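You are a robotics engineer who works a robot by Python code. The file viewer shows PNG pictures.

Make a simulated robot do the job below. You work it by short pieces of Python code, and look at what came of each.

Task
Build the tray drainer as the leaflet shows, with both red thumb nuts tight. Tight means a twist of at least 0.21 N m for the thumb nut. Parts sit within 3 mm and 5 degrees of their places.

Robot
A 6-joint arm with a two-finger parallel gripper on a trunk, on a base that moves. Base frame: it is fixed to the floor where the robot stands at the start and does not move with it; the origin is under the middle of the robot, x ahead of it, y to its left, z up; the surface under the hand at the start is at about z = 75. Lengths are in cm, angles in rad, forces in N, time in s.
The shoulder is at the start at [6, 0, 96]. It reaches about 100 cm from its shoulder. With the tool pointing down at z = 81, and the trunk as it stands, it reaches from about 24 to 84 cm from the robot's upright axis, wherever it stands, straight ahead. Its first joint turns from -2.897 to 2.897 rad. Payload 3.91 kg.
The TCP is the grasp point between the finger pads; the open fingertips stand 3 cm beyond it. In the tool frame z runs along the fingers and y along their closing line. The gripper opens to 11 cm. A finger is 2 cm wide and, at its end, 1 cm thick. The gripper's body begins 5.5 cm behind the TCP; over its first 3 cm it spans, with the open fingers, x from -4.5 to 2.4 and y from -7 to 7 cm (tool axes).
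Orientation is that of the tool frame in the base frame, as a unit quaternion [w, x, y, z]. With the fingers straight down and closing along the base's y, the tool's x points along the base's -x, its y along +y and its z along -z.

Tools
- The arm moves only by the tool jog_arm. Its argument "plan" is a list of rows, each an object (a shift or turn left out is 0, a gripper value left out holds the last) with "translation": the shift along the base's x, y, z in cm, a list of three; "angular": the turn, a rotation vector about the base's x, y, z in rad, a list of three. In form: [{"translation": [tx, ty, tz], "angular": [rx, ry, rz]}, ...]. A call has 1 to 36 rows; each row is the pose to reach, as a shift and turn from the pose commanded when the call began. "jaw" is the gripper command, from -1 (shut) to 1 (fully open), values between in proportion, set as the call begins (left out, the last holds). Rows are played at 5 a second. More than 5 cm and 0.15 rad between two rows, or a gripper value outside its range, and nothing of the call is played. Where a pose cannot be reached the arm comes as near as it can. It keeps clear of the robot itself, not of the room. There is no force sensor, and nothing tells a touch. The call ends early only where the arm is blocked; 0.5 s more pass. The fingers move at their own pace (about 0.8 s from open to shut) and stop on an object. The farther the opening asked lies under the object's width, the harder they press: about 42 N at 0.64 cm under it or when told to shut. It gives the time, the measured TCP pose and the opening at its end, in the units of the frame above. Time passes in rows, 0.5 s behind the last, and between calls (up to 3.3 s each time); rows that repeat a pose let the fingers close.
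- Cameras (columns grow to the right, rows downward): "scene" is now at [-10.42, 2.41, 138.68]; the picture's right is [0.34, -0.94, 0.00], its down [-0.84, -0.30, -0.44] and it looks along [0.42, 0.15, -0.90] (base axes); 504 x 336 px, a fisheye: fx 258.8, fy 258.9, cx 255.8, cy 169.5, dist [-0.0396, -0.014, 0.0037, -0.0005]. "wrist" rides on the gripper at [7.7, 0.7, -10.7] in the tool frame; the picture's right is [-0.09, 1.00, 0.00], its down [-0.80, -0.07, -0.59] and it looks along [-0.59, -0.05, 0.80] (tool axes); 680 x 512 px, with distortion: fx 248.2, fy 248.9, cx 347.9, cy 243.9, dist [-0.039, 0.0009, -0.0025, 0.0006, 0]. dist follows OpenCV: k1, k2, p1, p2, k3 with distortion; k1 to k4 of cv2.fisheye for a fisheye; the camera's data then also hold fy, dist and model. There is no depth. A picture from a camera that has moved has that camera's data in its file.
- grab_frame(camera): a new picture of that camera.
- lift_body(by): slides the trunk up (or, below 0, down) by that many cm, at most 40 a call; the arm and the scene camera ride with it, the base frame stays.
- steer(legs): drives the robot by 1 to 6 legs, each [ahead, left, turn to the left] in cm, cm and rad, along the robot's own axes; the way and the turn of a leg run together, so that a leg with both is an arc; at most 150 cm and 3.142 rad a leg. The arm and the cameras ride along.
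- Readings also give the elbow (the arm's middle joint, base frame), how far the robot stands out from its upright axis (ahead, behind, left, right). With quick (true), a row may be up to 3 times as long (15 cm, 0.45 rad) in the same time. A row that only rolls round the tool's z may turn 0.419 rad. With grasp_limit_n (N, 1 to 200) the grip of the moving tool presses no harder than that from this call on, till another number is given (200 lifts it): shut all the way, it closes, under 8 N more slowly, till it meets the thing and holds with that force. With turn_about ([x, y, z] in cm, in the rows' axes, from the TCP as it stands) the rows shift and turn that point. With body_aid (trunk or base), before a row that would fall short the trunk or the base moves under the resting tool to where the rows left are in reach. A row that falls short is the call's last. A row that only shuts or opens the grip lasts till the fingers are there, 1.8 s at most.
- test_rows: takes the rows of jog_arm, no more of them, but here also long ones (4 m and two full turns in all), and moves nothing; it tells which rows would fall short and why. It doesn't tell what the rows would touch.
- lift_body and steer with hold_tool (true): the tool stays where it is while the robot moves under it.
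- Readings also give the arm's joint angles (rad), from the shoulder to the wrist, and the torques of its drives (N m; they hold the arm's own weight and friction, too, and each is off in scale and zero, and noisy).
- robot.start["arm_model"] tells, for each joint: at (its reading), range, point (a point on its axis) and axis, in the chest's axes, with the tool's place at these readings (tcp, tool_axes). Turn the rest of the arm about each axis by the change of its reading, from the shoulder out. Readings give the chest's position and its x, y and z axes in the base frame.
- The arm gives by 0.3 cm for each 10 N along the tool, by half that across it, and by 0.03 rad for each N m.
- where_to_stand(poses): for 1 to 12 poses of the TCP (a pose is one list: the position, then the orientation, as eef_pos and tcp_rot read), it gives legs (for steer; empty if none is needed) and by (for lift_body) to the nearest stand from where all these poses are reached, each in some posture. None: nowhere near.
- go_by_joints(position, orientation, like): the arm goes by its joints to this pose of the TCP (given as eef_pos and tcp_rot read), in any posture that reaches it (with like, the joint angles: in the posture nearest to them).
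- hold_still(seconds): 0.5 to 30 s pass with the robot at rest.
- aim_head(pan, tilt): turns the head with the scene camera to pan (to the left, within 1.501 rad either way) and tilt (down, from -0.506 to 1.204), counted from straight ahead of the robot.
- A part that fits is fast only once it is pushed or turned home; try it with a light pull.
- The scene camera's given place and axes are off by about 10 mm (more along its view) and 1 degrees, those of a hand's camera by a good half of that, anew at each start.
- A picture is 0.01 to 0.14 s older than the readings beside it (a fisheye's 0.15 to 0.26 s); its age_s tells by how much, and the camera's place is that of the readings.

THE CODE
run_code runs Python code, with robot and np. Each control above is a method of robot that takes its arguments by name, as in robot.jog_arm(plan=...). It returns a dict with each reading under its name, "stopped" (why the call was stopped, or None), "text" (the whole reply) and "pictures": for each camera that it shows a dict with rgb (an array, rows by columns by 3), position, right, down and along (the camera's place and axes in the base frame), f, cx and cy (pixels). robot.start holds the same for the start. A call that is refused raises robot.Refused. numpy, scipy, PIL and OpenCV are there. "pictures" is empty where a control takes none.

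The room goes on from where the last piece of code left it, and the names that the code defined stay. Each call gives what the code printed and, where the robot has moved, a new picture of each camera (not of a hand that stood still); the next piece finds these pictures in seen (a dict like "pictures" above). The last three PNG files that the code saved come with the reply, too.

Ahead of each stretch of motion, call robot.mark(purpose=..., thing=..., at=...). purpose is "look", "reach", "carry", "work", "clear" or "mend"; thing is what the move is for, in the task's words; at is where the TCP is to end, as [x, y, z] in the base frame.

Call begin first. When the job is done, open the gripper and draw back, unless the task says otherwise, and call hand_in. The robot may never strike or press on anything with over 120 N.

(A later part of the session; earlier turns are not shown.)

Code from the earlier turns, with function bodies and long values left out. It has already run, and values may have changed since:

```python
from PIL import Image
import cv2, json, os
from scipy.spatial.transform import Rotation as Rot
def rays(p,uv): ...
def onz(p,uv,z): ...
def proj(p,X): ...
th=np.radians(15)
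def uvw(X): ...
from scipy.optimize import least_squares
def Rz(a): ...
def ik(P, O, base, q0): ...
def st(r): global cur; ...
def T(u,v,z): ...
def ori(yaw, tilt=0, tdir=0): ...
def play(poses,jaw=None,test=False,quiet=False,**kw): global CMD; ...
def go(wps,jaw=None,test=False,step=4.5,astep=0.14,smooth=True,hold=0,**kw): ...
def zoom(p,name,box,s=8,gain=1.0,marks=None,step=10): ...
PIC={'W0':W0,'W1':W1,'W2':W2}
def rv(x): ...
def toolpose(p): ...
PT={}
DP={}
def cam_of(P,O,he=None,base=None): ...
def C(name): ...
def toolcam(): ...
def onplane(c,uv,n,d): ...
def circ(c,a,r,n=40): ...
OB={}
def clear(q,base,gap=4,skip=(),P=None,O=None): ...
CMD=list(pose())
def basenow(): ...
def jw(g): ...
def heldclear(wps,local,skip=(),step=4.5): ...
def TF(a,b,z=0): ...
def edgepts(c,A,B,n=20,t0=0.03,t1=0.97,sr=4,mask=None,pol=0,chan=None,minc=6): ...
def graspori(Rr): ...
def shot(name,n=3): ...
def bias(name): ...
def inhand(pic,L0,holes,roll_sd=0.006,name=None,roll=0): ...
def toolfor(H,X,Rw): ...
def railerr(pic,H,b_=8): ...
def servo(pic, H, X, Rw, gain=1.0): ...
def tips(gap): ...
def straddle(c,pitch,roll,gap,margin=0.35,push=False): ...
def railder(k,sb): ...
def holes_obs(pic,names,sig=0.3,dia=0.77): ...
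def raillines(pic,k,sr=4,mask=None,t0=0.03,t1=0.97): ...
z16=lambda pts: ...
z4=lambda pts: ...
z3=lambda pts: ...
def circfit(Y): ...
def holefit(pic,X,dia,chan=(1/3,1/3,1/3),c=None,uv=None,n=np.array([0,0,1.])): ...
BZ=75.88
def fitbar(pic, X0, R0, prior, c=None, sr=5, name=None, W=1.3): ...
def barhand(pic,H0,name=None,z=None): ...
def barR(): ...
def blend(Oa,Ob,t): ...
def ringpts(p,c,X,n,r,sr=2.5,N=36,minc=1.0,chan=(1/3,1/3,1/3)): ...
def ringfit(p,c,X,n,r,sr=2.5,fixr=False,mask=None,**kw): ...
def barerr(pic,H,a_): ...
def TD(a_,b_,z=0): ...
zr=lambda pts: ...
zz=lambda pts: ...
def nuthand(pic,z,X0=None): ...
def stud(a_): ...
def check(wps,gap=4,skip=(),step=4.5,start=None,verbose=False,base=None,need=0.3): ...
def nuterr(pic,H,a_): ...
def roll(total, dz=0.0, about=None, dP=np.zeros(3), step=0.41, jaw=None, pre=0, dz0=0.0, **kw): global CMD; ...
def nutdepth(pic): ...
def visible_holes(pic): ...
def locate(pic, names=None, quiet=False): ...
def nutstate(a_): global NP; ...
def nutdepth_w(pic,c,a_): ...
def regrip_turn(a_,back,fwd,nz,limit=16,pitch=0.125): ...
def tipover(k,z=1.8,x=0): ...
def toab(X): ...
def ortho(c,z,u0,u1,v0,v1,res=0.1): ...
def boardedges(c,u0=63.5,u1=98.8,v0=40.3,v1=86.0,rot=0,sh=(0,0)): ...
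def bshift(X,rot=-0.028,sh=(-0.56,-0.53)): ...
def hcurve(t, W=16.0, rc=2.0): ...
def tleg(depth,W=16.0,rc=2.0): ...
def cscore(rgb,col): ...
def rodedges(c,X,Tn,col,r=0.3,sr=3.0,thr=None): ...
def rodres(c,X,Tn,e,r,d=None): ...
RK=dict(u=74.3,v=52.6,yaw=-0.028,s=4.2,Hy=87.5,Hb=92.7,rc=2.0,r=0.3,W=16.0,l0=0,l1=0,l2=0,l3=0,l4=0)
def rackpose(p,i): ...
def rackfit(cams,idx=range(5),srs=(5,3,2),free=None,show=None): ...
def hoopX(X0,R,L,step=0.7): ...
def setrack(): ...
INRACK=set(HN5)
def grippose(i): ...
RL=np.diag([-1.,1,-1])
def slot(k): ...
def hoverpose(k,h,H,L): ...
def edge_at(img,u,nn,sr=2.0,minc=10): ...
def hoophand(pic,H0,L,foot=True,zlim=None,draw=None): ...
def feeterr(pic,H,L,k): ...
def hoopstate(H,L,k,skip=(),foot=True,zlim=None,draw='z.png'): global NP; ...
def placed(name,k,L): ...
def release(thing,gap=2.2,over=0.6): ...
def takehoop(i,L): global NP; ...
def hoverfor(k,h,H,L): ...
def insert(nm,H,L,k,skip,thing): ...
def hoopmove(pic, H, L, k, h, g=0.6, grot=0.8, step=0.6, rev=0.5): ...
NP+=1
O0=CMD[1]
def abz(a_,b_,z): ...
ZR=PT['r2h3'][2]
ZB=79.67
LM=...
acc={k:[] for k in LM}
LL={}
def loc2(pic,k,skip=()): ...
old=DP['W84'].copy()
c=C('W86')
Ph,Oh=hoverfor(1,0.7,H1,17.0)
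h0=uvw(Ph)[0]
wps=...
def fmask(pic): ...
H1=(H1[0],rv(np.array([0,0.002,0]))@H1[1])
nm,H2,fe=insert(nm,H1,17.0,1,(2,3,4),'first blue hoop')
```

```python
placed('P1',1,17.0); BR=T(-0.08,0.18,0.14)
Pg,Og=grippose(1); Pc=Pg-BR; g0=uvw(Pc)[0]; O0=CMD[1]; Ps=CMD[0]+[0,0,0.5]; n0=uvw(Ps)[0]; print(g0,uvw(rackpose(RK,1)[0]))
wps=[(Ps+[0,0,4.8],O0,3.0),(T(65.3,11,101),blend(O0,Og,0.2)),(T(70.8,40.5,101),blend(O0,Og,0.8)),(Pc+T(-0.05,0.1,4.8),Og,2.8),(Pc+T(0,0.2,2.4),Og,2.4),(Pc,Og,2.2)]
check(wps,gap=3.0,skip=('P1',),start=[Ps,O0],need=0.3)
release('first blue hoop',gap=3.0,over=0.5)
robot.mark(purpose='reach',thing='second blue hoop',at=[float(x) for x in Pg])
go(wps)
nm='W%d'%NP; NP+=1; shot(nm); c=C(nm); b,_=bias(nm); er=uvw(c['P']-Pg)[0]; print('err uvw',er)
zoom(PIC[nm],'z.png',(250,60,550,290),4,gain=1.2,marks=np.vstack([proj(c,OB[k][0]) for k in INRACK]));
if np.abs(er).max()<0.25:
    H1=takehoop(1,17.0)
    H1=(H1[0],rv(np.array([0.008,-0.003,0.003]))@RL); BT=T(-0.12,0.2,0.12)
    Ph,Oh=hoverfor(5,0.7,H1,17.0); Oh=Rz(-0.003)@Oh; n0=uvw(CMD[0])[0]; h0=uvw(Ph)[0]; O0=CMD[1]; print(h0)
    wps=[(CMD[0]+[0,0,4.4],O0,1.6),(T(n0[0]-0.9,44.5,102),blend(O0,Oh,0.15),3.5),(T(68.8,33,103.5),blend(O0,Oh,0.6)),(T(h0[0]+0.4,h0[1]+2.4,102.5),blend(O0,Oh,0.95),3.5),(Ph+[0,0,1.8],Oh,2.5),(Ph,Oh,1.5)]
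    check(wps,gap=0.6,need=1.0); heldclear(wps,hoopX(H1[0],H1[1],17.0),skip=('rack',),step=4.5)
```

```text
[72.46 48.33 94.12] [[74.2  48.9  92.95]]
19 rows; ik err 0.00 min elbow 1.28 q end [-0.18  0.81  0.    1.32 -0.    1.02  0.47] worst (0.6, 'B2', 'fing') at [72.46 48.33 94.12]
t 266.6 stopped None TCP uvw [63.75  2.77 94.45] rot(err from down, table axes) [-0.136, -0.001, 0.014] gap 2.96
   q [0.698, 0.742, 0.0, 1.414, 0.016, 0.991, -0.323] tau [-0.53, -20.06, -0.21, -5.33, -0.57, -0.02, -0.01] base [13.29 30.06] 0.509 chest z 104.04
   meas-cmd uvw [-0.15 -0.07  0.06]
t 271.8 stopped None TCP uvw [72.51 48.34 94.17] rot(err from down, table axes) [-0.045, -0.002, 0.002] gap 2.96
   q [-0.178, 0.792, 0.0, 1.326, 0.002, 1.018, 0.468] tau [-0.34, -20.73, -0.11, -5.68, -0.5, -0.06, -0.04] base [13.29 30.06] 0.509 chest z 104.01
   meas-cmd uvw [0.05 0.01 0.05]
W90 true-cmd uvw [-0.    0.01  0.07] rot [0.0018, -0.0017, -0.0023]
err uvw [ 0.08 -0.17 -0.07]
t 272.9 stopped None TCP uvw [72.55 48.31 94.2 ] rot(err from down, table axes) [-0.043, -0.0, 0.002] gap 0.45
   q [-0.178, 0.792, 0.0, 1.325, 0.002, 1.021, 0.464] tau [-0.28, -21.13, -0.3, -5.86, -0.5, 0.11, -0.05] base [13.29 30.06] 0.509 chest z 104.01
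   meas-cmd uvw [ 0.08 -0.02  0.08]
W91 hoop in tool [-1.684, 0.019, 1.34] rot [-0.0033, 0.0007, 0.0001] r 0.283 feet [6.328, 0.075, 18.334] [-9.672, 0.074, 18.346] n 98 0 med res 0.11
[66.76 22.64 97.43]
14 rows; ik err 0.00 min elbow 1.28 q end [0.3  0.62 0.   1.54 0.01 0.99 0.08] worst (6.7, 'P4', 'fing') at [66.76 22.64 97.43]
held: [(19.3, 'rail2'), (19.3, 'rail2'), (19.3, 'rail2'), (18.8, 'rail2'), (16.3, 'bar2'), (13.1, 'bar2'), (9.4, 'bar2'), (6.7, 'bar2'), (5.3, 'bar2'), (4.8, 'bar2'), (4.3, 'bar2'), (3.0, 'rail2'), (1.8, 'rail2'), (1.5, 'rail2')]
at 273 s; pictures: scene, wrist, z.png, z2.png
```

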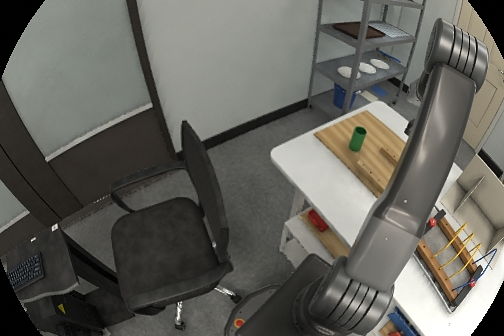

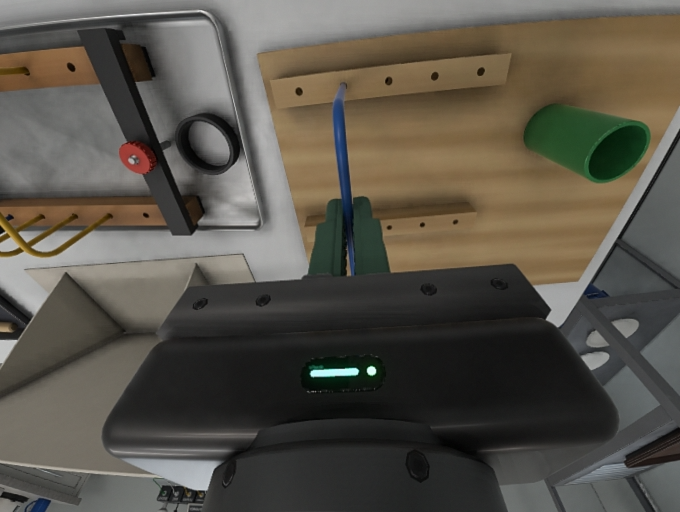

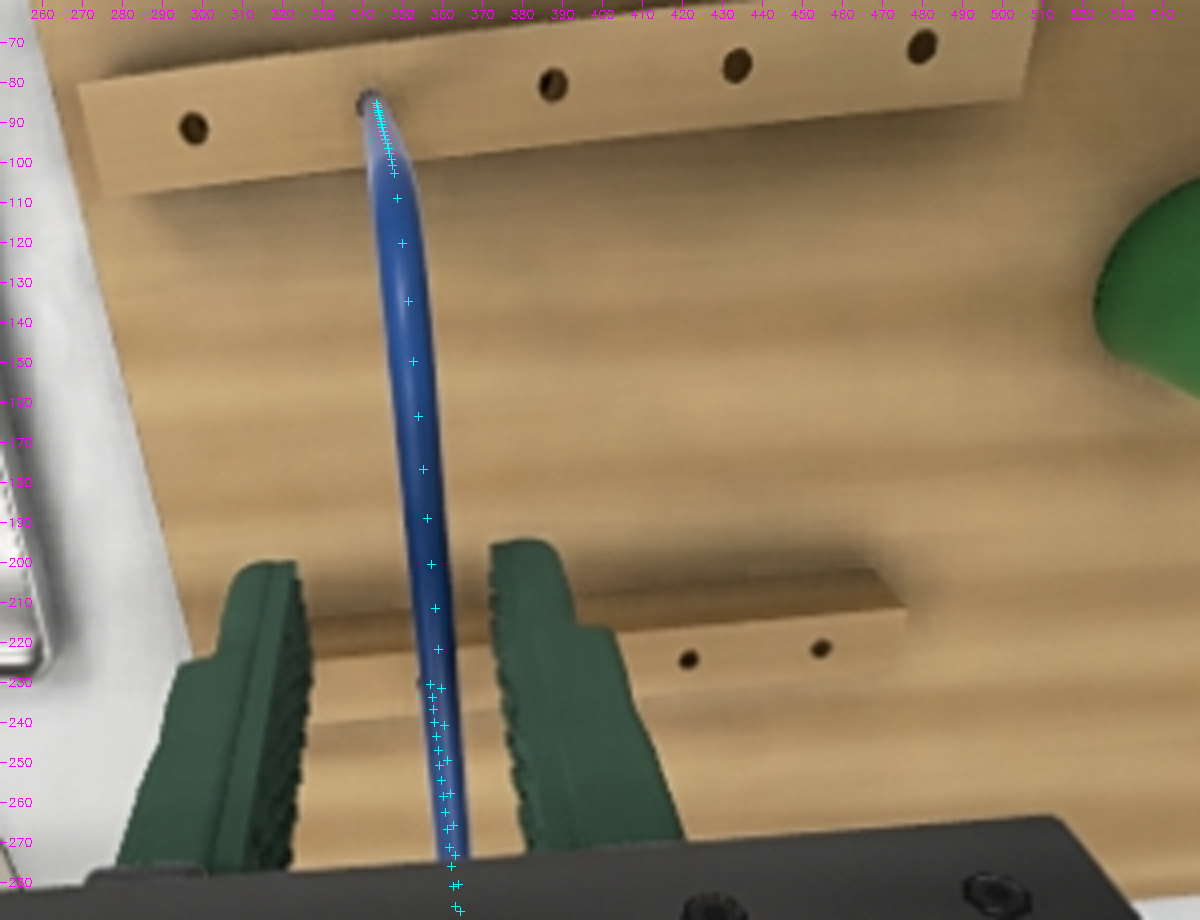

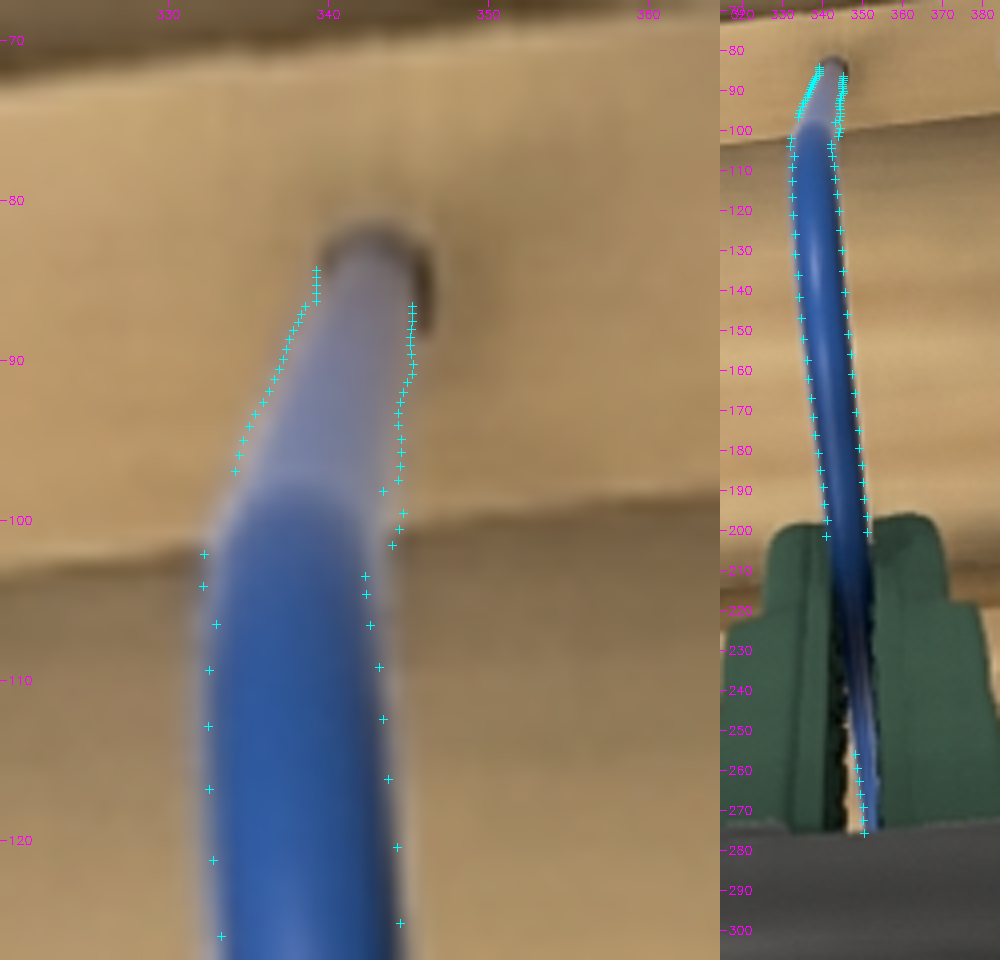

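```python
H1=(H1[0],rv(np.array([-0.002,-0.002,0.002]))@RL)
Ph,Oh=hoverfor(5,0.7,H1,17.0); Oh=Rz(-0.003)@Oh; h0=uvw(Ph)[0]
wps=[(CMD[0]+[0,0,4.4],O0,1.6),(T(n0[0]-0.9,44.5,102),blend(O0,Oh,0.15),3.5),(T(68.8,33,103.5),blend(O0,Oh,0.6)),(T(h0[0]+0.4,h0[1]+2.4,102.5),blend(O0,Oh,0.95),3.5),(Ph+[0,0,1.8],Oh,2.5),(Ph,Oh,1.5)]
robot.mark(purpose='carry',thing='second blue hoop',at=[float(x) for x in Ph-[0,0,3.1]])
go(wps)
nm,H1,fe=hoopstate(H1,17.0,5,skip=(1,2,3,4))
```

```text
t 276.2 stopped None TCP uvw [66.62 22.74 97.44] rot(err from down, table axes) [-0.136, 0.0, -0.0] gap 0.45
   q [0.293, 0.609, 0.0, 1.553, 0.0, 0.979, 0.091] tau [-0.05, -17.4, -0.34, -6.05, -0.46, 0.12, -0.08] base [13.29 30.06] 0.509 chest z 104.07
   meas-cmd uvw [-0.15  0.08  0.01]
W92 located by [] [17, 10, 24, 11] med res 0.09 dp [-0.1   0.07  0.03] [0.0004, 0.0007, 0.0001]
W92 true-cmd uvw [-0.19  0.13  0.08] rot [0.0047, -0.0008, 0.0002]
W92 hoop in tool [-1.721, 0.018, 1.338] rot [-0.0033, 0.006, 0.0021] r 0.287 feet [6.381, 0.092, 18.29] [-9.618, 0.058, 18.386] n 109 11 med res 0.11
  near foot (b,a,z) [-0.164, -0.002, 0.72] far foot [-0.058, -0.032, 0.62] hoop rot err [0.0039, 0.0056, -0.0019]
at 276 s; pictures: scene, wrist, z.png
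```

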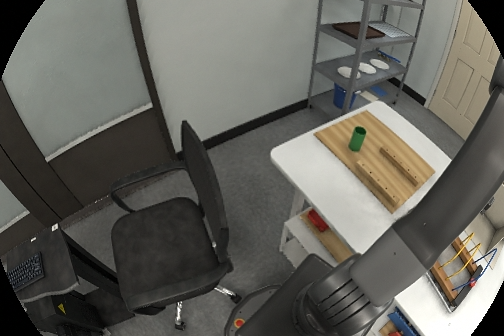

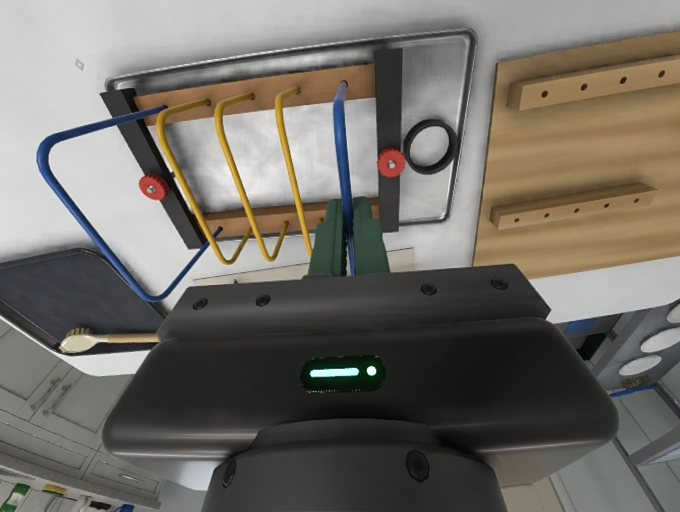

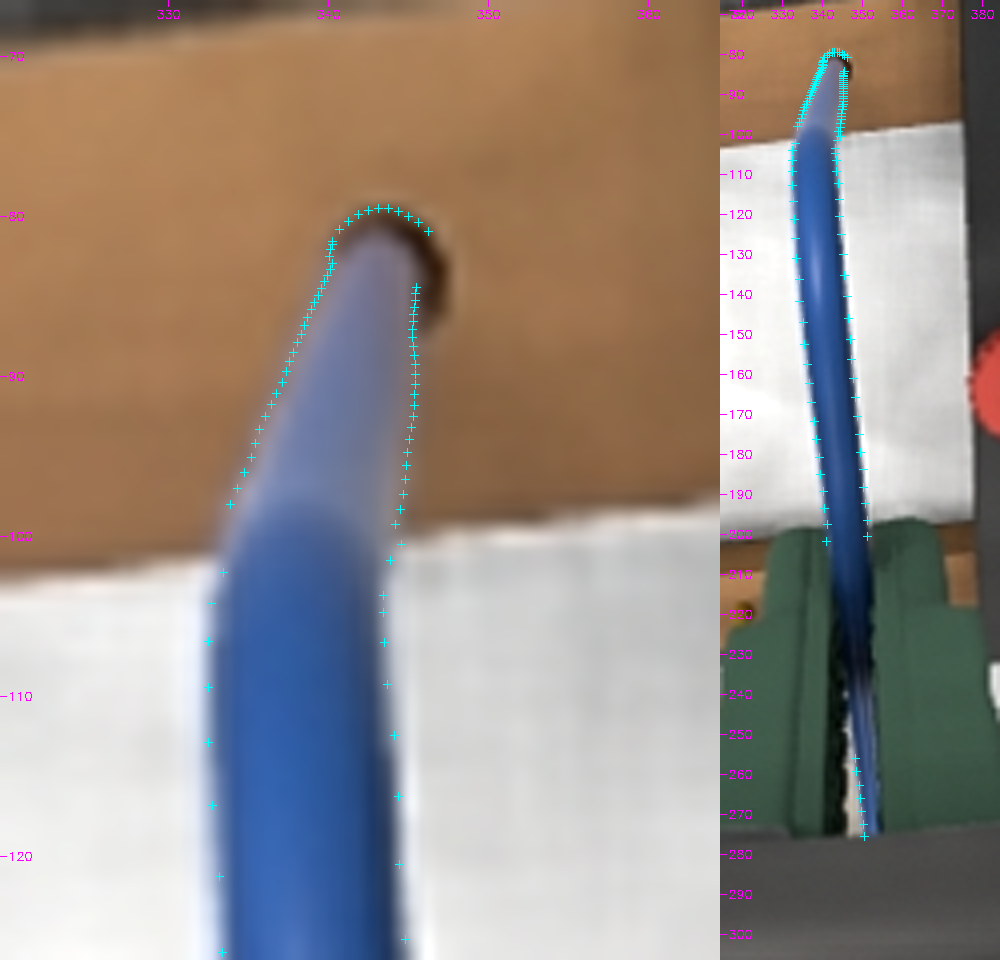

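```python
H1=(H1[0],rv(np.array([0.001,-0.006,0]))@H1[1]); fe=feeterr(nm,H1,17.0,5)
nm,H2,fe=insert(nm,H1,17.0,5,(1,2,3,4),'second blue hoop')
```

```text
near foot (b,a,z) [-0.063, -0.019, 0.672] far foot [0.044, -0.049, 0.668] hoop rot err [0.0029, -0.0004, -0.0019]
t 277.8 stopped None TCP uvw [66.52 22.85 96.1 ] rot(err from down, table axes) [-0.136, 0.0, -0.0] gap 0.45
   q [0.291, 0.628, 0.0, 1.566, 0.0, 0.946, 0.093] tau [-0.42, -17.68, 0.3, -5.73, -0.5, 0.06, -0.11] base [13.29 30.06] 0.509 chest z 104.07
   meas-cmd uvw [-0.23  0.16 -0.04]
W93 located by [] [19, 10, 24, 11] med res 0.10 dp [0.   0.05 0.02] [0.0003, 0.0, -0.0004]
W93 true-cmd uvw [-0.19  0.16  0.07] rot [0.0064, -0.0016, -0.0006]
W93 hoop in tool [-1.697, 0.019, 1.337] rot [-0.0034, 0.0009, 0.0021] r 0.287 feet [6.318, 0.093, 18.33] [-9.682, 0.061, 18.343] n 107 0 med res 0.13
  near foot (b,a,z) [-0.118, 0.07, -0.621] far foot [-0.011, 0.043, -0.633] hoop rot err [0.0043, 0.0001, -0.0017]
t 279.1 stopped None TCP uvw [66.55 22.89 94.39] rot(err from down, table axes) [-0.136, 0.001, -0.006] gap 0.45
   q [0.288, 0.661, 0.0, 1.578, -0.009, 0.904, 0.101] tau [-0.37, -13.82, -0.27, -3.03, -0.11, 0.01, -0.08] base [13.29 30.06] 0.509 chest z 104.01
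   meas-cmd uvw [-0.19  0.23  0.6 ]
W94 located by [] [17, 12, 24, 11] med res 0.11 dp [-0.   -0.   -0.02] [0.0002, 0.0003, -0.0005]
W94 true-cmd uvw [-0.17  0.24  0.63] rot [0.0005, 0.001, -0.0014]
W94 hoop in tool [-1.713, 0.018, 1.337] rot [-0.005, -0.0, 0.0022] r 0.287 feet [6.287, 0.12, 18.336] [-9.713, 0.085, 18.336] n 98 0 med res 0.12
  near foot (b,a,z) [-0.122, 0.015, -2.401] far foot [-0.015, -0.018, -2.431] hoop rot err [-0.0013, 0.0012, -0.0021]
at 279 s; pictures: scene, wrist, z.png
```

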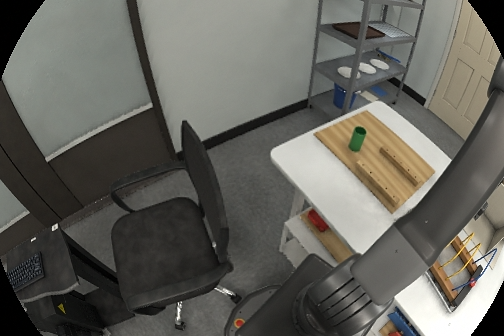

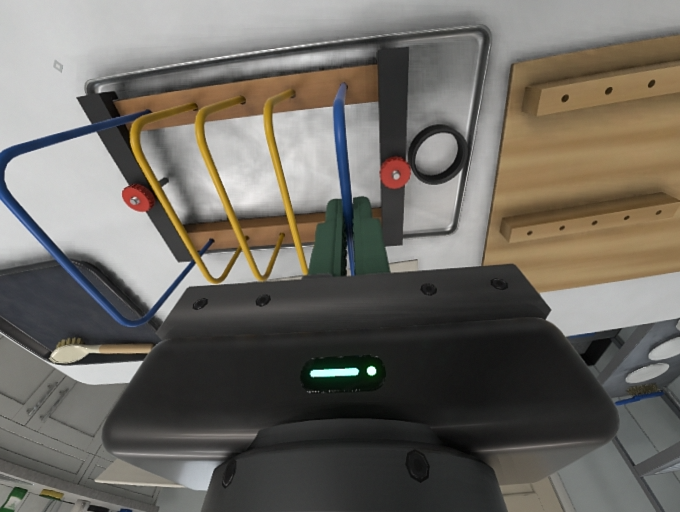

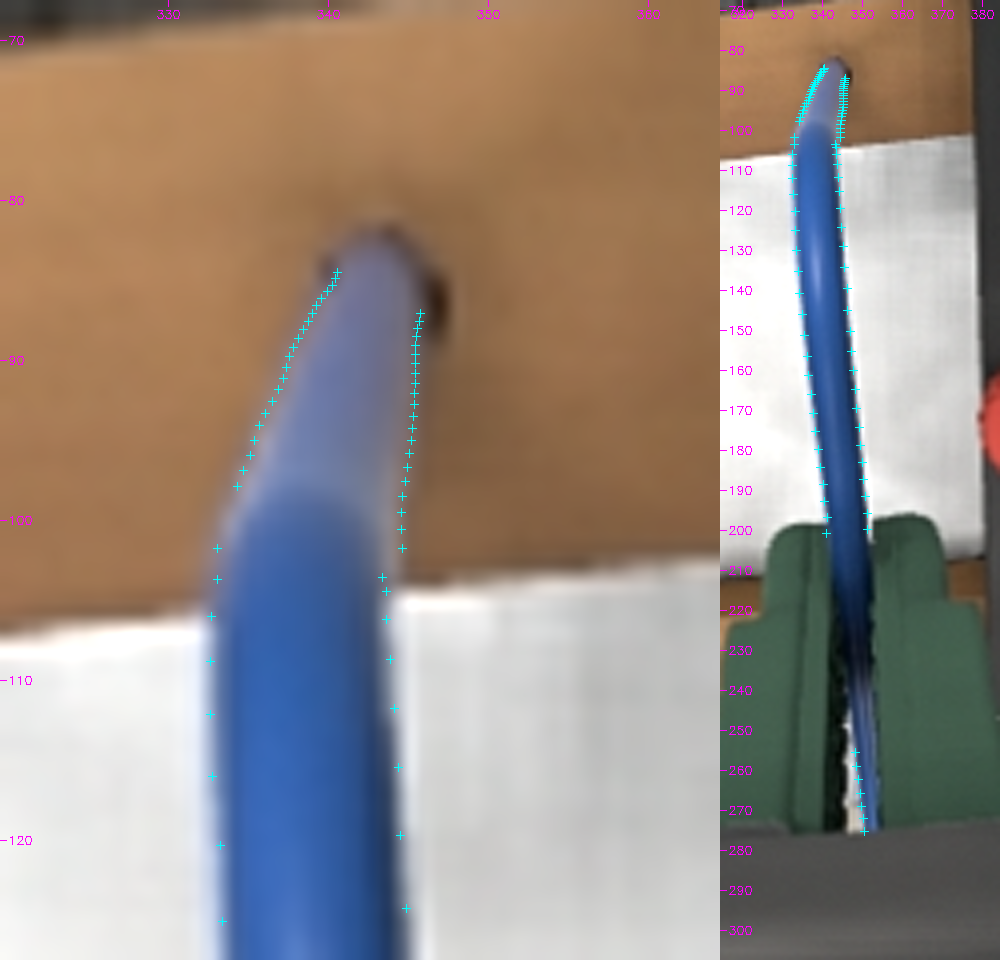

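```python
Zu=np.array([0,0,1.])
def circedges(c,X,r,n=Zu,sr=2.5,N=48,keep=None,minc=8):
    img=c['rgb'].astype(np.float32); Y=circ(X,n,r,N); Y2=circ(X,n,r*1.01,N); U=proj(c,Y); U2=proj(c,Y2); out=[]
    for i in range(N):
        if keep is not None and not keep(Y[i]-X,U[i]): continue
        if not np.isfinite(U[i]).all() or not(6<U[i,0]<673 and 6<U[i,1]<505): continue
        dd=U[(i+1)%N]-U[i-1]; dd/=np.linalg.norm(dd); nn=np.array([-dd[1],dd[0]]); q=edge_at(img,U[i],nn,sr,minc)
        if q is not None: out.append(q)
    return np.array(out).reshape(-1,2)
def cupfit(pics,x):
    # x: centre xy, top z, outer r at top, inner r at top, r at the foot
    for sr in (5,2.5,1.8):
        E=[]
        for k in pics:
            c=C(k); Xt=np.r_[x[:2],x[2]]; Xb=np.r_[x[:2],BZ]; w=(c['position']-Xt)[:2]; dist=np.linalg.norm(w); w/=dist
            if dist>6: E+= [(c,'to',circedges(c,Xt,x[3],sr=sr,keep=lambda d,u: d[:2]@w<0.2)),(c,'ti',circedges(c,Xt,x[4],sr=min(sr,2.5),keep=lambda d,u: d[:2]@w>0.5)),(c,'b',circedges(c,Xb,x[5],sr=sr,keep=lambda d,u: d[:2]@w>1.0))]
            else: E+= [(c,'to',circedges(c,Xt,x[3],sr=sr+1,keep=lambda d,u: u[1]<190)),(c,'ti',circedges(c,Xt,x[4],sr=sr+1))]
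        def f(x):
            o=[]
            for c,t,e in E:
                if len(e)==0: continue
                z,r={'to':(x[2],x[3]),'ti':(x[2],x[4]),'b':(BZ,x[5])}[t]; Y=onz(c,e,z); o.append((np.linalg.norm(Y[:,:2]-x[:2],axis=1)-r)/0.04)
            return np.concatenate(o)
        s=least_squares(f,x,loss='cauchy'); x=s.x
    print('cup centre',uvw(np.r_[x[:2],x[2]])[0],'r top out %.3f in %.3f foot %.3f'%tuple(x[3:]),'med',np.median(np.abs(s.fun)).round(2),len(s.fun)); return x,E
x0=np.r_[T(73.1,70.7,0)[:2],85.4,2.55,2.25,2.55]
xc,E=cupfit(['W54','W55','W67','W68','W75','W80','W90'],x0)
c=C('W68'); a=zoom(PIC['W68'],None,(410,110,550,240),6,gain=1.3,marks=np.vstack([e for c_,t,e in E if c_['rgb'] is PIC['W68']['rgb']]))
RG=T(69.68,32.64,77.4); c=C('W94'); b_=zoom(PIC['W94'],None,(400,120,470,185),12,gain=2.0,marks=np.vstack([proj(c,circ(RG,Zu,r,24)) for r in (2.77,3.18)]))
Image.fromarray(np.hstack([a,b_])).save('z.png')
```

```text
cup centre [73.24 70.88 85.46] r top out 2.561 in 2.260 foot 2.459 med 0.65 422
at 279 s; pictures: z.png
```

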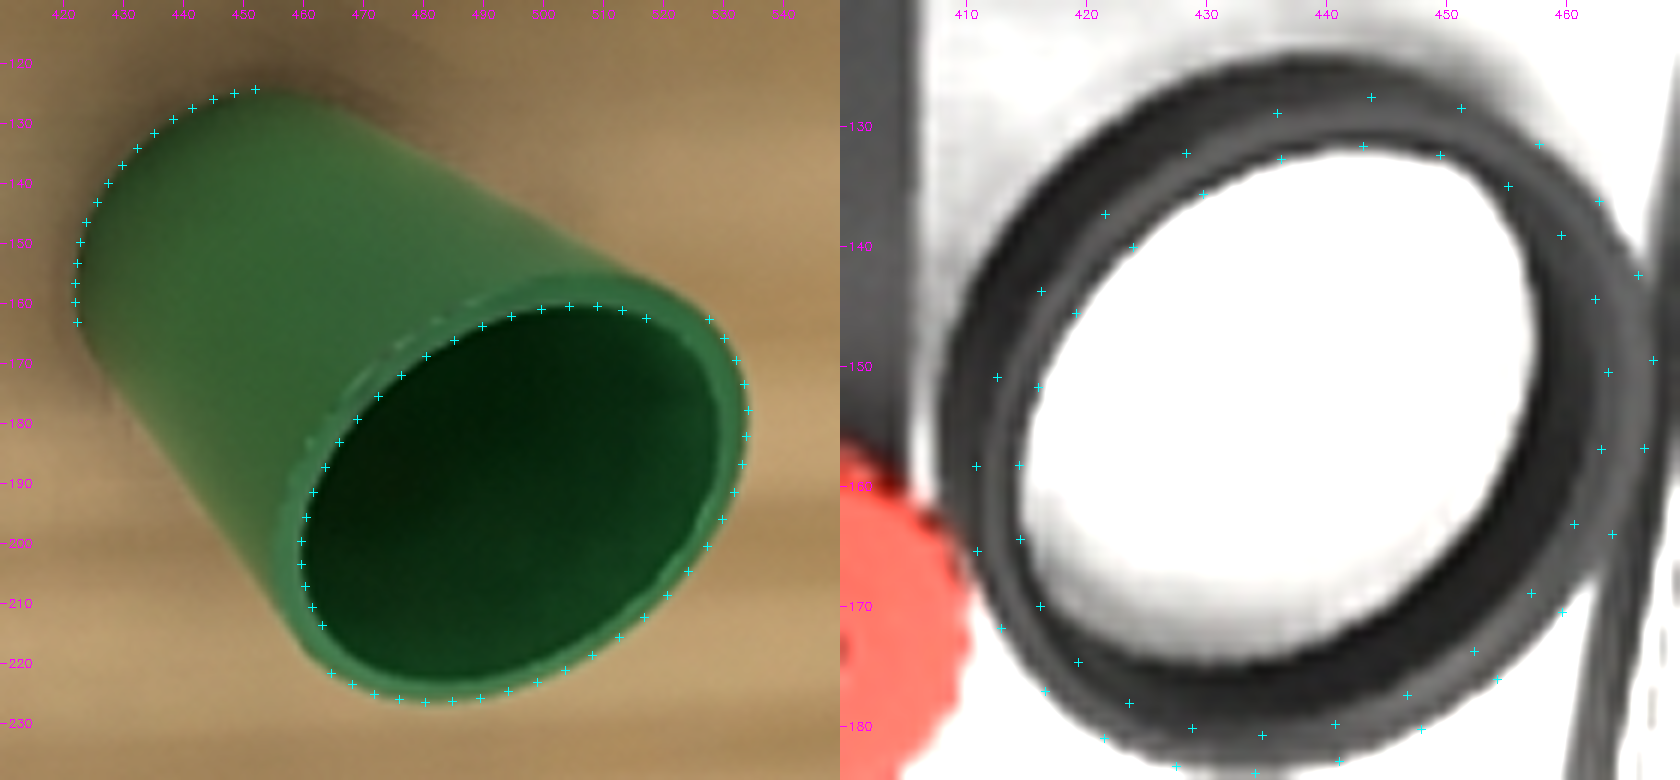

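```python
placed('P5',5,17.0); CT_=np.r_[xc[:2],xc[2]]; CH=xc[2]-BZ; CR_=2.56
OB['cup']=(np.vstack([circ(np.r_[xc[:2],z],Zu,CR_,24) for z in (78,81,83.5,85.46)]),0.0)
Og=ori(-0.1); Pg=CT_+[0,0,0.2]; BR=T(-0.08,0.12,0.08); Pc=Pg-BR; O0=CMD[1]; Ps=CMD[0]+[0,0,0.5]
wps=[(Ps+[0,0,4.6],O0,3.0),(T(68,32,99.8),blend(O0,Og,0.2)),(T(71.5,57,96.5),blend(O0,Og,0.7)),(Pc+T(-0.1,-0.5,6.0),Og,3.5),(Pc+[0,0,3],Og,2.8),(Pc,Og,2.4)]
check(wps,gap=7.2,skip=(),start=[Ps,O0],need=0.7)
release('second blue hoop',gap=3.0,over=0.5)
robot.mark(purpose='reach',thing='green cup',at=[float(x) for x in Pg])
go(wps,jaw=jw(7.2))
nm='W%d'%NP; NP+=1; shot(nm); c=C(nm); b,_=bias(nm)
x2,E=cupfit([nm,'W54','W68'],xc); print('cup top in tool',((np.r_[x2[:3]]-c['P'])@c['O']).round(2))
zoom(PIC[nm],'z.png',(250,130,450,290),5,gain=1.3,marks=proj(c,circ(CT_,Zu,CR_,36)));
```

```text
19 rows; ik err 0.00 min elbow 0.90 q end [-0.48  1.13  0.    0.91 -0.    1.1   0.82] worst (0.9, 'cup', 'fing') at [73.32 70.76 86.47]
t 279.8 stopped None TCP uvw [66.63 22.81 94.44] rot(err from down, table axes) [-0.136, 0.001, -0.006] gap 2.94
   q [0.29, 0.658, 0.0, 1.58, -0.007, 0.904, 0.099] tau [-0.47, -16.96, 0.25, -5.49, -0.53, 0.09, -0.03] base [13.29 30.06] 0.509 chest z 104.13
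   meas-cmd uvw [-0.11  0.15  0.15]
t 284.7 stopped None TCP uvw [72.91 70.88 85.69] rot(err from down, table axes) [-0.104, 0.004, 0.003] gap 7.16
   q [-0.482, 1.119, 0.0, 0.929, 0.007, 1.093, 0.829] tau [-0.38, -26.38, -0.11, -6.48, -0.46, 0.07, -0.15] base [13.29 30.06] 0.509 chest z 104.02
   meas-cmd uvw [-0.41  0.12  0.11]
W95 true-cmd uvw [-0.37  0.11  0.16] rot [0.0027, 0.0039, -0.0031]
cup centre [73.22 70.88 85.45] r top out 2.572 in 2.262 foot 2.509 med 0.35 193
cup top in tool [-0.27  0.04  0.29]
at 285 s; pictures: scene, wrist, z.png
```

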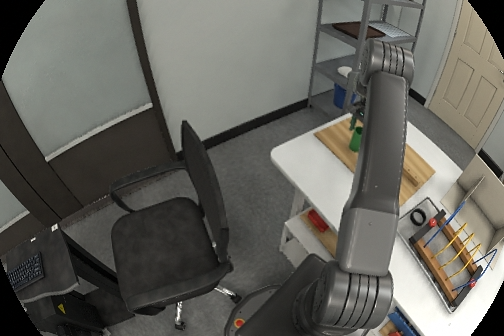

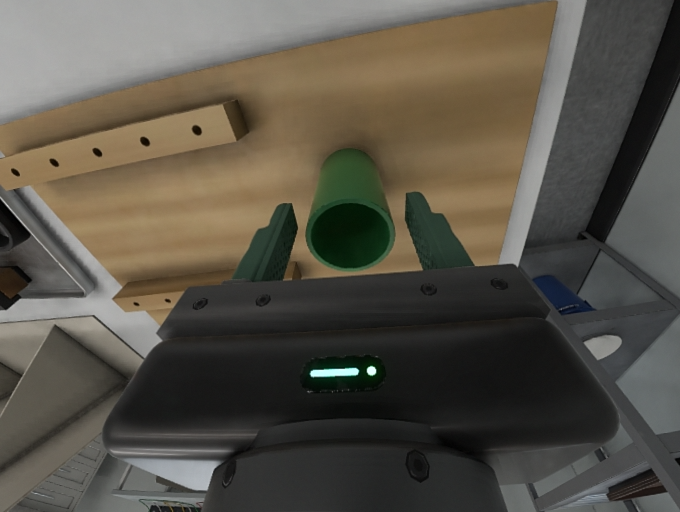

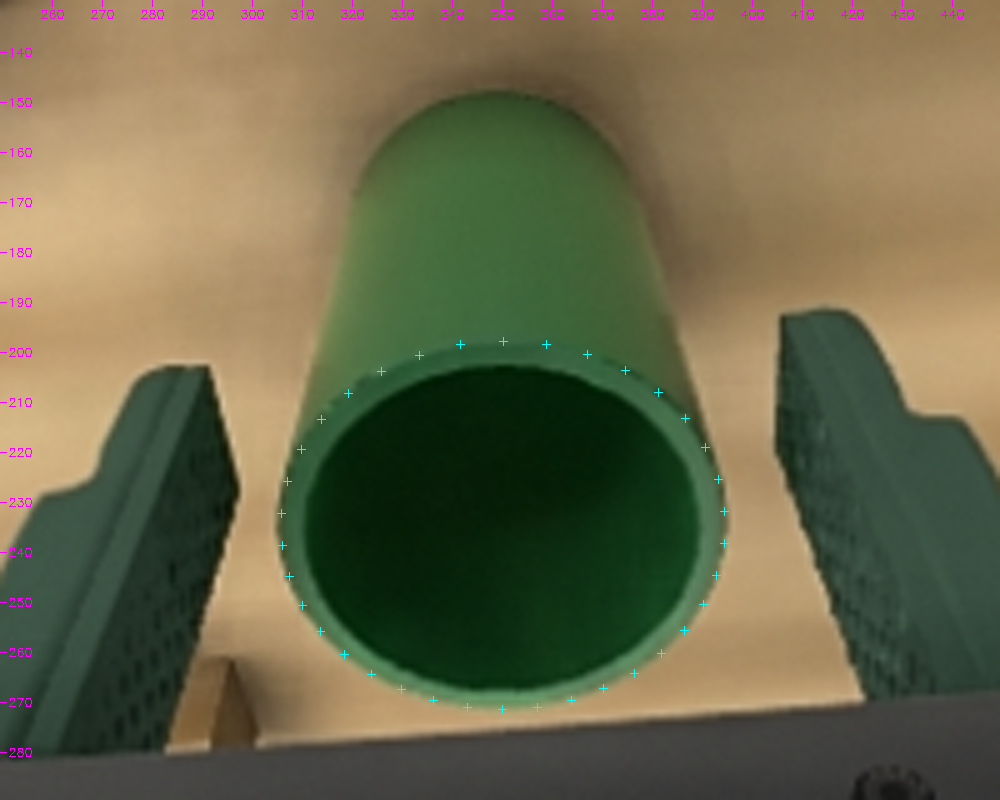

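```python
Pq=CMD[0]+T(0.15,0,0)
play([(Pq,CMD[1])]*6,jaw=-1,grasp_limit_n=25)
def cuphand(pic,H0,foot=True):
    tc=toolcam(); tc['rgb']=PIC[pic]['rgb']; x=np.r_[H0[0],0,0]; R0=H0[1]
    def mdl(x): R=rv(np.r_[x[3:5],0])@R0; return x[:3],x[:3]-CH*R[:,2],R[:,2],R
    for sr in (4,2,1.5):
        Xt,Xb,n,R=mdl(x)
        E=[('to',circedges(tc,Xt,2.57,n,sr,keep=lambda d,u: d[0]<-1.3 and u[1]<272)),('ti',circedges(tc,Xt,2.262,n,sr,keep=lambda d,u: d[0]>-1.0)),('b',circedges(tc,Xb,2.52,n,sr,N=72,keep=lambda d,u: foot and d[0]>1.0))]
        def f(x):
            Xt,Xb,n,R=mdl(x); o=[]
            for t,e in E:
                if len(e)==0: continue
                X,r={'to':(Xt,2.57),'ti':(Xt,2.262),'b':(Xb,2.52)}[t]; o.append((np.linalg.norm(onplane(tc,e,n,X@n)-X,axis=1)-r)/0.03)
            return np.concatenate(o+[(x[:3]-H0[0])/[0.5,0.5,0.08],x[3:]/0.03])
        s=least_squares(f,x,loss='soft_l1'); x=s.x
    Xt,Xb,n,R=mdl(x); print(pic,'cup top in tool',Xt.round(3).tolist(),'foot',Xb.round(3).tolist(),[len(e) for t,e in E],'med %.2f'%np.median(np.abs(s.fun)))
    zoom(tc,'z.png',(270,120,430,290),6,gain=1.4,marks=np.vstack([e for t,e in E])); return Xt,R
nm='W%d'%NP; NP+=1; shot(nm); c=C(nm); b,_=bias(nm)
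HC=cuphand(nm,((np.r_[x2[:3]]-c['P'])@c['O'],c['O'].T@Rz(th-0.1)))
OB.pop('cup',None); BT=T(-0.14,0.17,0.11)
Ph,Oh=toolfor(HC,RG+[0,0,0.8+CH],Rz(th-0.136)); Ph=Ph-BT; n0=uvw(CMD[0])[0]; h0=uvw(Ph)[0]; O0=CMD[1]; print(h0)
wps=[(CMD[0]+[0,0,3.5],O0,2.2),(T(72.6,65,92),blend(O0,Oh,0.15),3.5),(T(71,48,92.5),blend(O0,Oh,0.6)),(T(h0[0]+0.3,h0[1]+3,91.2),blend(O0,Oh,0.95),3.2),(Ph+[0,0,1.4],Oh,2.2),(Ph,Oh,1.4)]
loc=np.vstack([circ(HC[0]-z*HC[1][:,2],HC[1][:,2],2.57,16) for z in (0,3,6,8,CH)])
check(wps,gap=5.2,need=1.0); heldclear(wps,loc)
Pe=Ph-[0,0,2.75]; print(clear(ik(Pe,Oh,basenow(),cur['joint angles'])[0],basenow(),6.4,(),Pe,Oh))
```

```text
t 286.0 stopped None TCP uvw [73.06 71.04 85.73] rot(err from down, table axes) [-0.104, 0.006, -0.001] gap 5.0
   q [-0.482, 1.124, 0.0, 0.916, 0.005, 1.103, 0.829] tau [-0.96, -26.25, 0.06, -6.26, -0.59, -0.03, -0.07] base [13.29 30.06] 0.509 chest z 104.02
   meas-cmd uvw [-0.41  0.29  0.15]
W96 true-cmd uvw [-0.38  0.22  0.16] rot [-0.0004, 0.0069, -0.0029]
W96 cup top in tool [-0.384, -0.024, 0.879] foot [-0.307, -0.061, 10.455] [15, 20, 27] med 0.80
[69.44 32.54 88.54]
15 rows; ik err 0.00 min elbow 0.89 q end [0.1  0.8  0.   1.54 0.   0.8  0.29] worst (3.8, 'studs', 'fing') at [69.44 32.54 88.54]
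held: [(6.5, 'rack'), (6.5, 'rack'), (5.3, 'rack'), (4.0, 'rack'), (3.8, 'rack'), (3.8, 'rack'), (3.8, 'rack'), (3.7, 'rack'), (3.5, 'rack'), (3.2, 'rack'), (3.7, 'rack'), (4.2, 'nutB'), (1.8, 'nutB'), (1.5, 'nutB'), (1.5, 'nutB')]
[(1.1, 'studs', 'fing'), (1.5, 'nutB', 'fing'), (3.1, 'bar2', 'fing')]
at 286 s; pictures: scene, wrist, z.png
```

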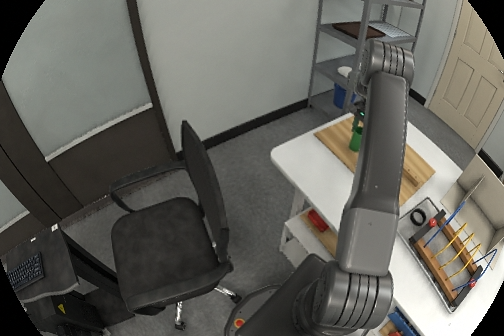

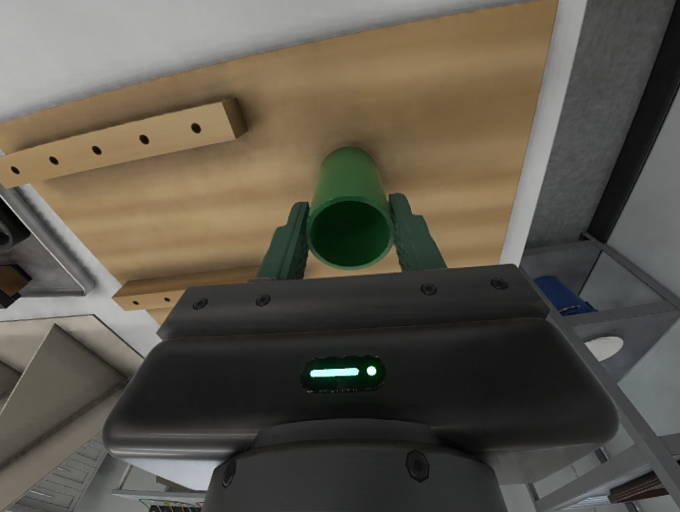

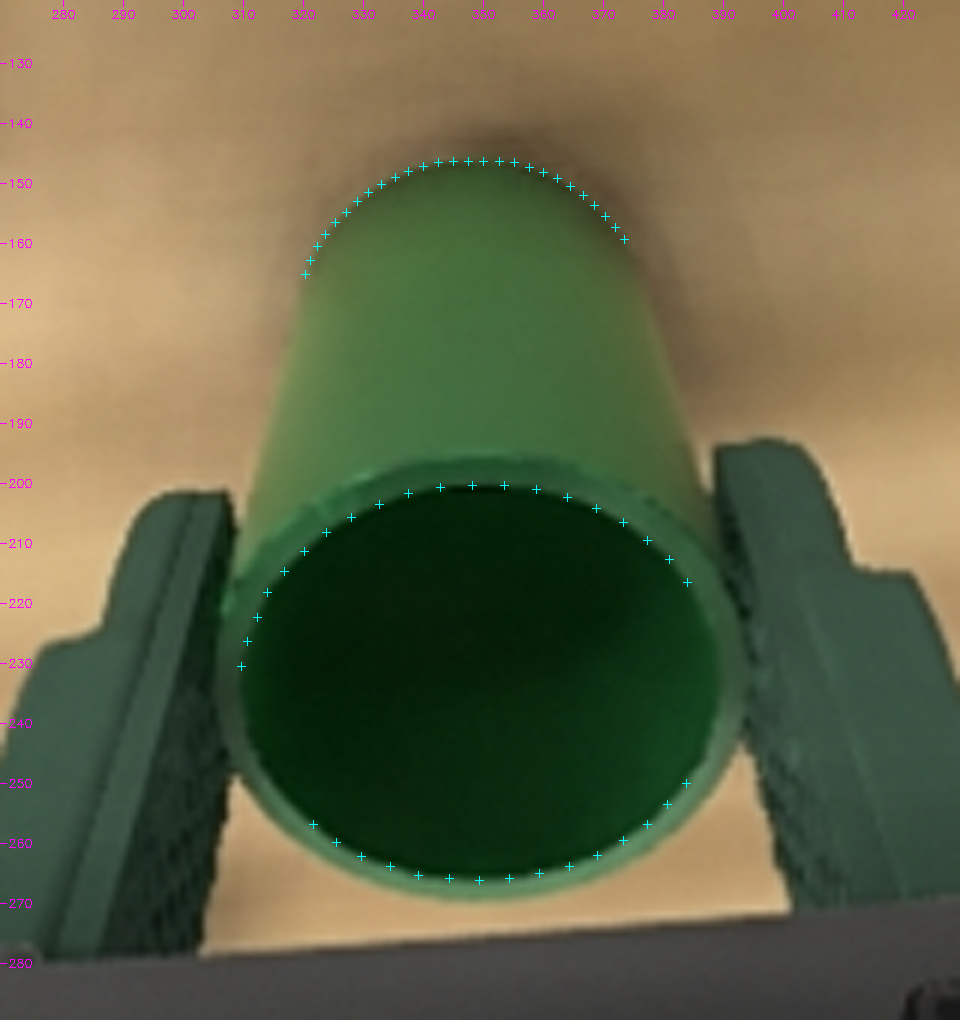

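```python
def cuphand(pic,H0,foot=True):
    tc=toolcam(); tc['rgb']=PIC[pic]['rgb']; x=np.r_[H0[0],0,0]; R0=H0[1]
    def mdl(x): R=rv(np.r_[x[3:5],0])@R0; return x[:3],x[:3]-CH*R[:,2],R[:,2],R
    for sr in (2.5,1.5,1.2):
        Xt,Xb,n,R=mdl(x)
        E=[('ti',circedges(tc,Xt,2.262,n,sr,minc=5)),('b',circedges(tc,Xb,2.52,n,sr,N=72,keep=lambda d,u: foot and d[0]>1.0))]
        def f(x):
            Xt,Xb,n,R=mdl(x); o=[]
            for t,e in E:
                if len(e)==0: continue
                X,r={'ti':(Xt,2.262),'b':(Xb,2.52)}[t]; o.append((np.linalg.norm(onplane(tc,e,n,X@n)-X,axis=1)-r)/0.03)
            return np.concatenate(o+[(x[:3]-H0[0])/[0.5,0.5,0.03],x[3:]/0.03])
        s=least_squares(f,x,loss='soft_l1'); x=s.x
    Xt,Xb,n,R=mdl(x); print(pic,'cup top in tool',Xt.round(3).tolist(),'foot',Xb.round(3).tolist(),[len(e) for t,e in E],'med %.2f'%np.median(np.abs(s.fun)))
    zoom(tc,'z.png',(270,120,430,290),6,gain=1.4,marks=np.vstack([e for t,e in E])); return Xt,R
HC=cuphand(nm,((np.r_[x2[:3]]-c['P'])@c['O']*[1,0,1],c['O'].T@Rz(th-0.1)))
assert abs(HC[0][2]-0.3)<0.15
Ph,Oh=toolfor(HC,RG+[0,0,0.8+CH],Rz(th-0.136)); Ph=Ph-BT; h0=uvw(Ph)[0]; print(h0)
wps=[(CMD[0]+[0,0,3.5],O0,2.2),(T(72.6,65,92),blend(O0,Oh,0.15),3.5),(T(71,48,92.3),blend(O0,Oh,0.6)),(T(h0[0]+0.3,h0[1]+3,91.0),blend(O0,Oh,0.95),3.2),(Ph+[0,0,1.4],Oh,2.2),(Ph,Oh,1.4)]
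loc=np.vstack([circ(HC[0]-z*HC[1][:,2],HC[1][:,2],2.57,16) for z in (0,3,6,8,CH)])
check(wps,gap=5.2,need=1.0); heldclear(wps,loc)
Pe=Ph-[0,0,2.75]; print(clear(ik(Pe,Oh,basenow(),cur['joint angles'])[0],basenow(),6.4,(),Pe,Oh))
robot.mark(purpose='carry',thing='green cup',at=[float(x) for x in Pe])
go(wps)
def cupstate(foot=True):
    global NP
    nm='W%d'%NP; NP+=1; shot(nm); c=loc2(nm,0,(1,2,3,4,5)); bias(nm); H=cuphand(nm,HC,foot); F=c['P']+c['O']@(H[0]-CH*H[1][:,2])
    print(' foot - ring top centre',uvw(F-RG)[0].round(3).tolist(),'axis',uvw(c['O']@H[1][:,2])[0].round(4).tolist()); return nm,c,H,F
nm,c,H,F=cupstate()
zoom(PIC[nm],'z2.png',(290,110,410,210),8,gain=1.8,marks=np.vstack([proj(c,circ(RG,Zu,r,24)) for r in (2.77,3.18)]));
```

```text
W96 cup top in tool [-0.099, 0.027, 0.216] foot [-0.153, -0.042, 9.791] [48, 27] med 0.24
[69.72 32.46 87.88]
15 rows; ik err 0.00 min elbow 0.89 q end [0.1  0.82 0.   1.52 0.01 0.81 0.28] worst (3.2, 'studs', 'fing') at [69.72 32.46 87.88]
held: [(6.4, 'rack'), (6.4, 'rack'), (5.4, 'rack'), (4.3, 'rack'), (4.2, 'rack'), (4.2, 'rack'), (4.1, 'rack'), (4.1, 'rack'), (3.9, 'rack'), (3.6, 'rack'), (4.1, 'rack'), (4.0, 'nutB'), (1.8, 'nutB'), (1.5, 'nutB'), (1.5, 'nutB')]
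[(0.6, 'studs', 'fing'), (0.8, 'nutB', 'fing'), (2.4, 'bar2', 'fing')]
t 289.9 stopped None TCP uvw [69.5  32.63 88.11] rot(err from down, table axes) [-0.136, 0.009, 0.006] gap 5.0
   q [0.096, 0.81, 0.0, 1.531, 0.01, 0.808, 0.278] tau [-0.42, -19.85, -0.2, -5.12, -0.47, -0.01, -0.05] base [13.29 30.06] 0.509 chest z 104.02
   meas-cmd uvw [-0.21  0.18  0.23]
W97 located by [] [17, 18, 18, 10] med res 0.11 dp [ 0.    0.   -0.08] [0.0003, 0.0005, 0.0002]
W97 true-cmd uvw [-0.17  0.24  0.17] rot [-0.0015, 0.0054, 0.0034]
W97 cup top in tool [-0.106, 0.029, 0.225] foot [-0.153, -0.038, 9.801] [46, 26] med 0.33
 foot - ring top centre [-0.078, 0.061, 0.849] axis [0.0061, 0.0013, 1.0]
at 290 s; pictures: scene, wrist, z.png, z2.png
```

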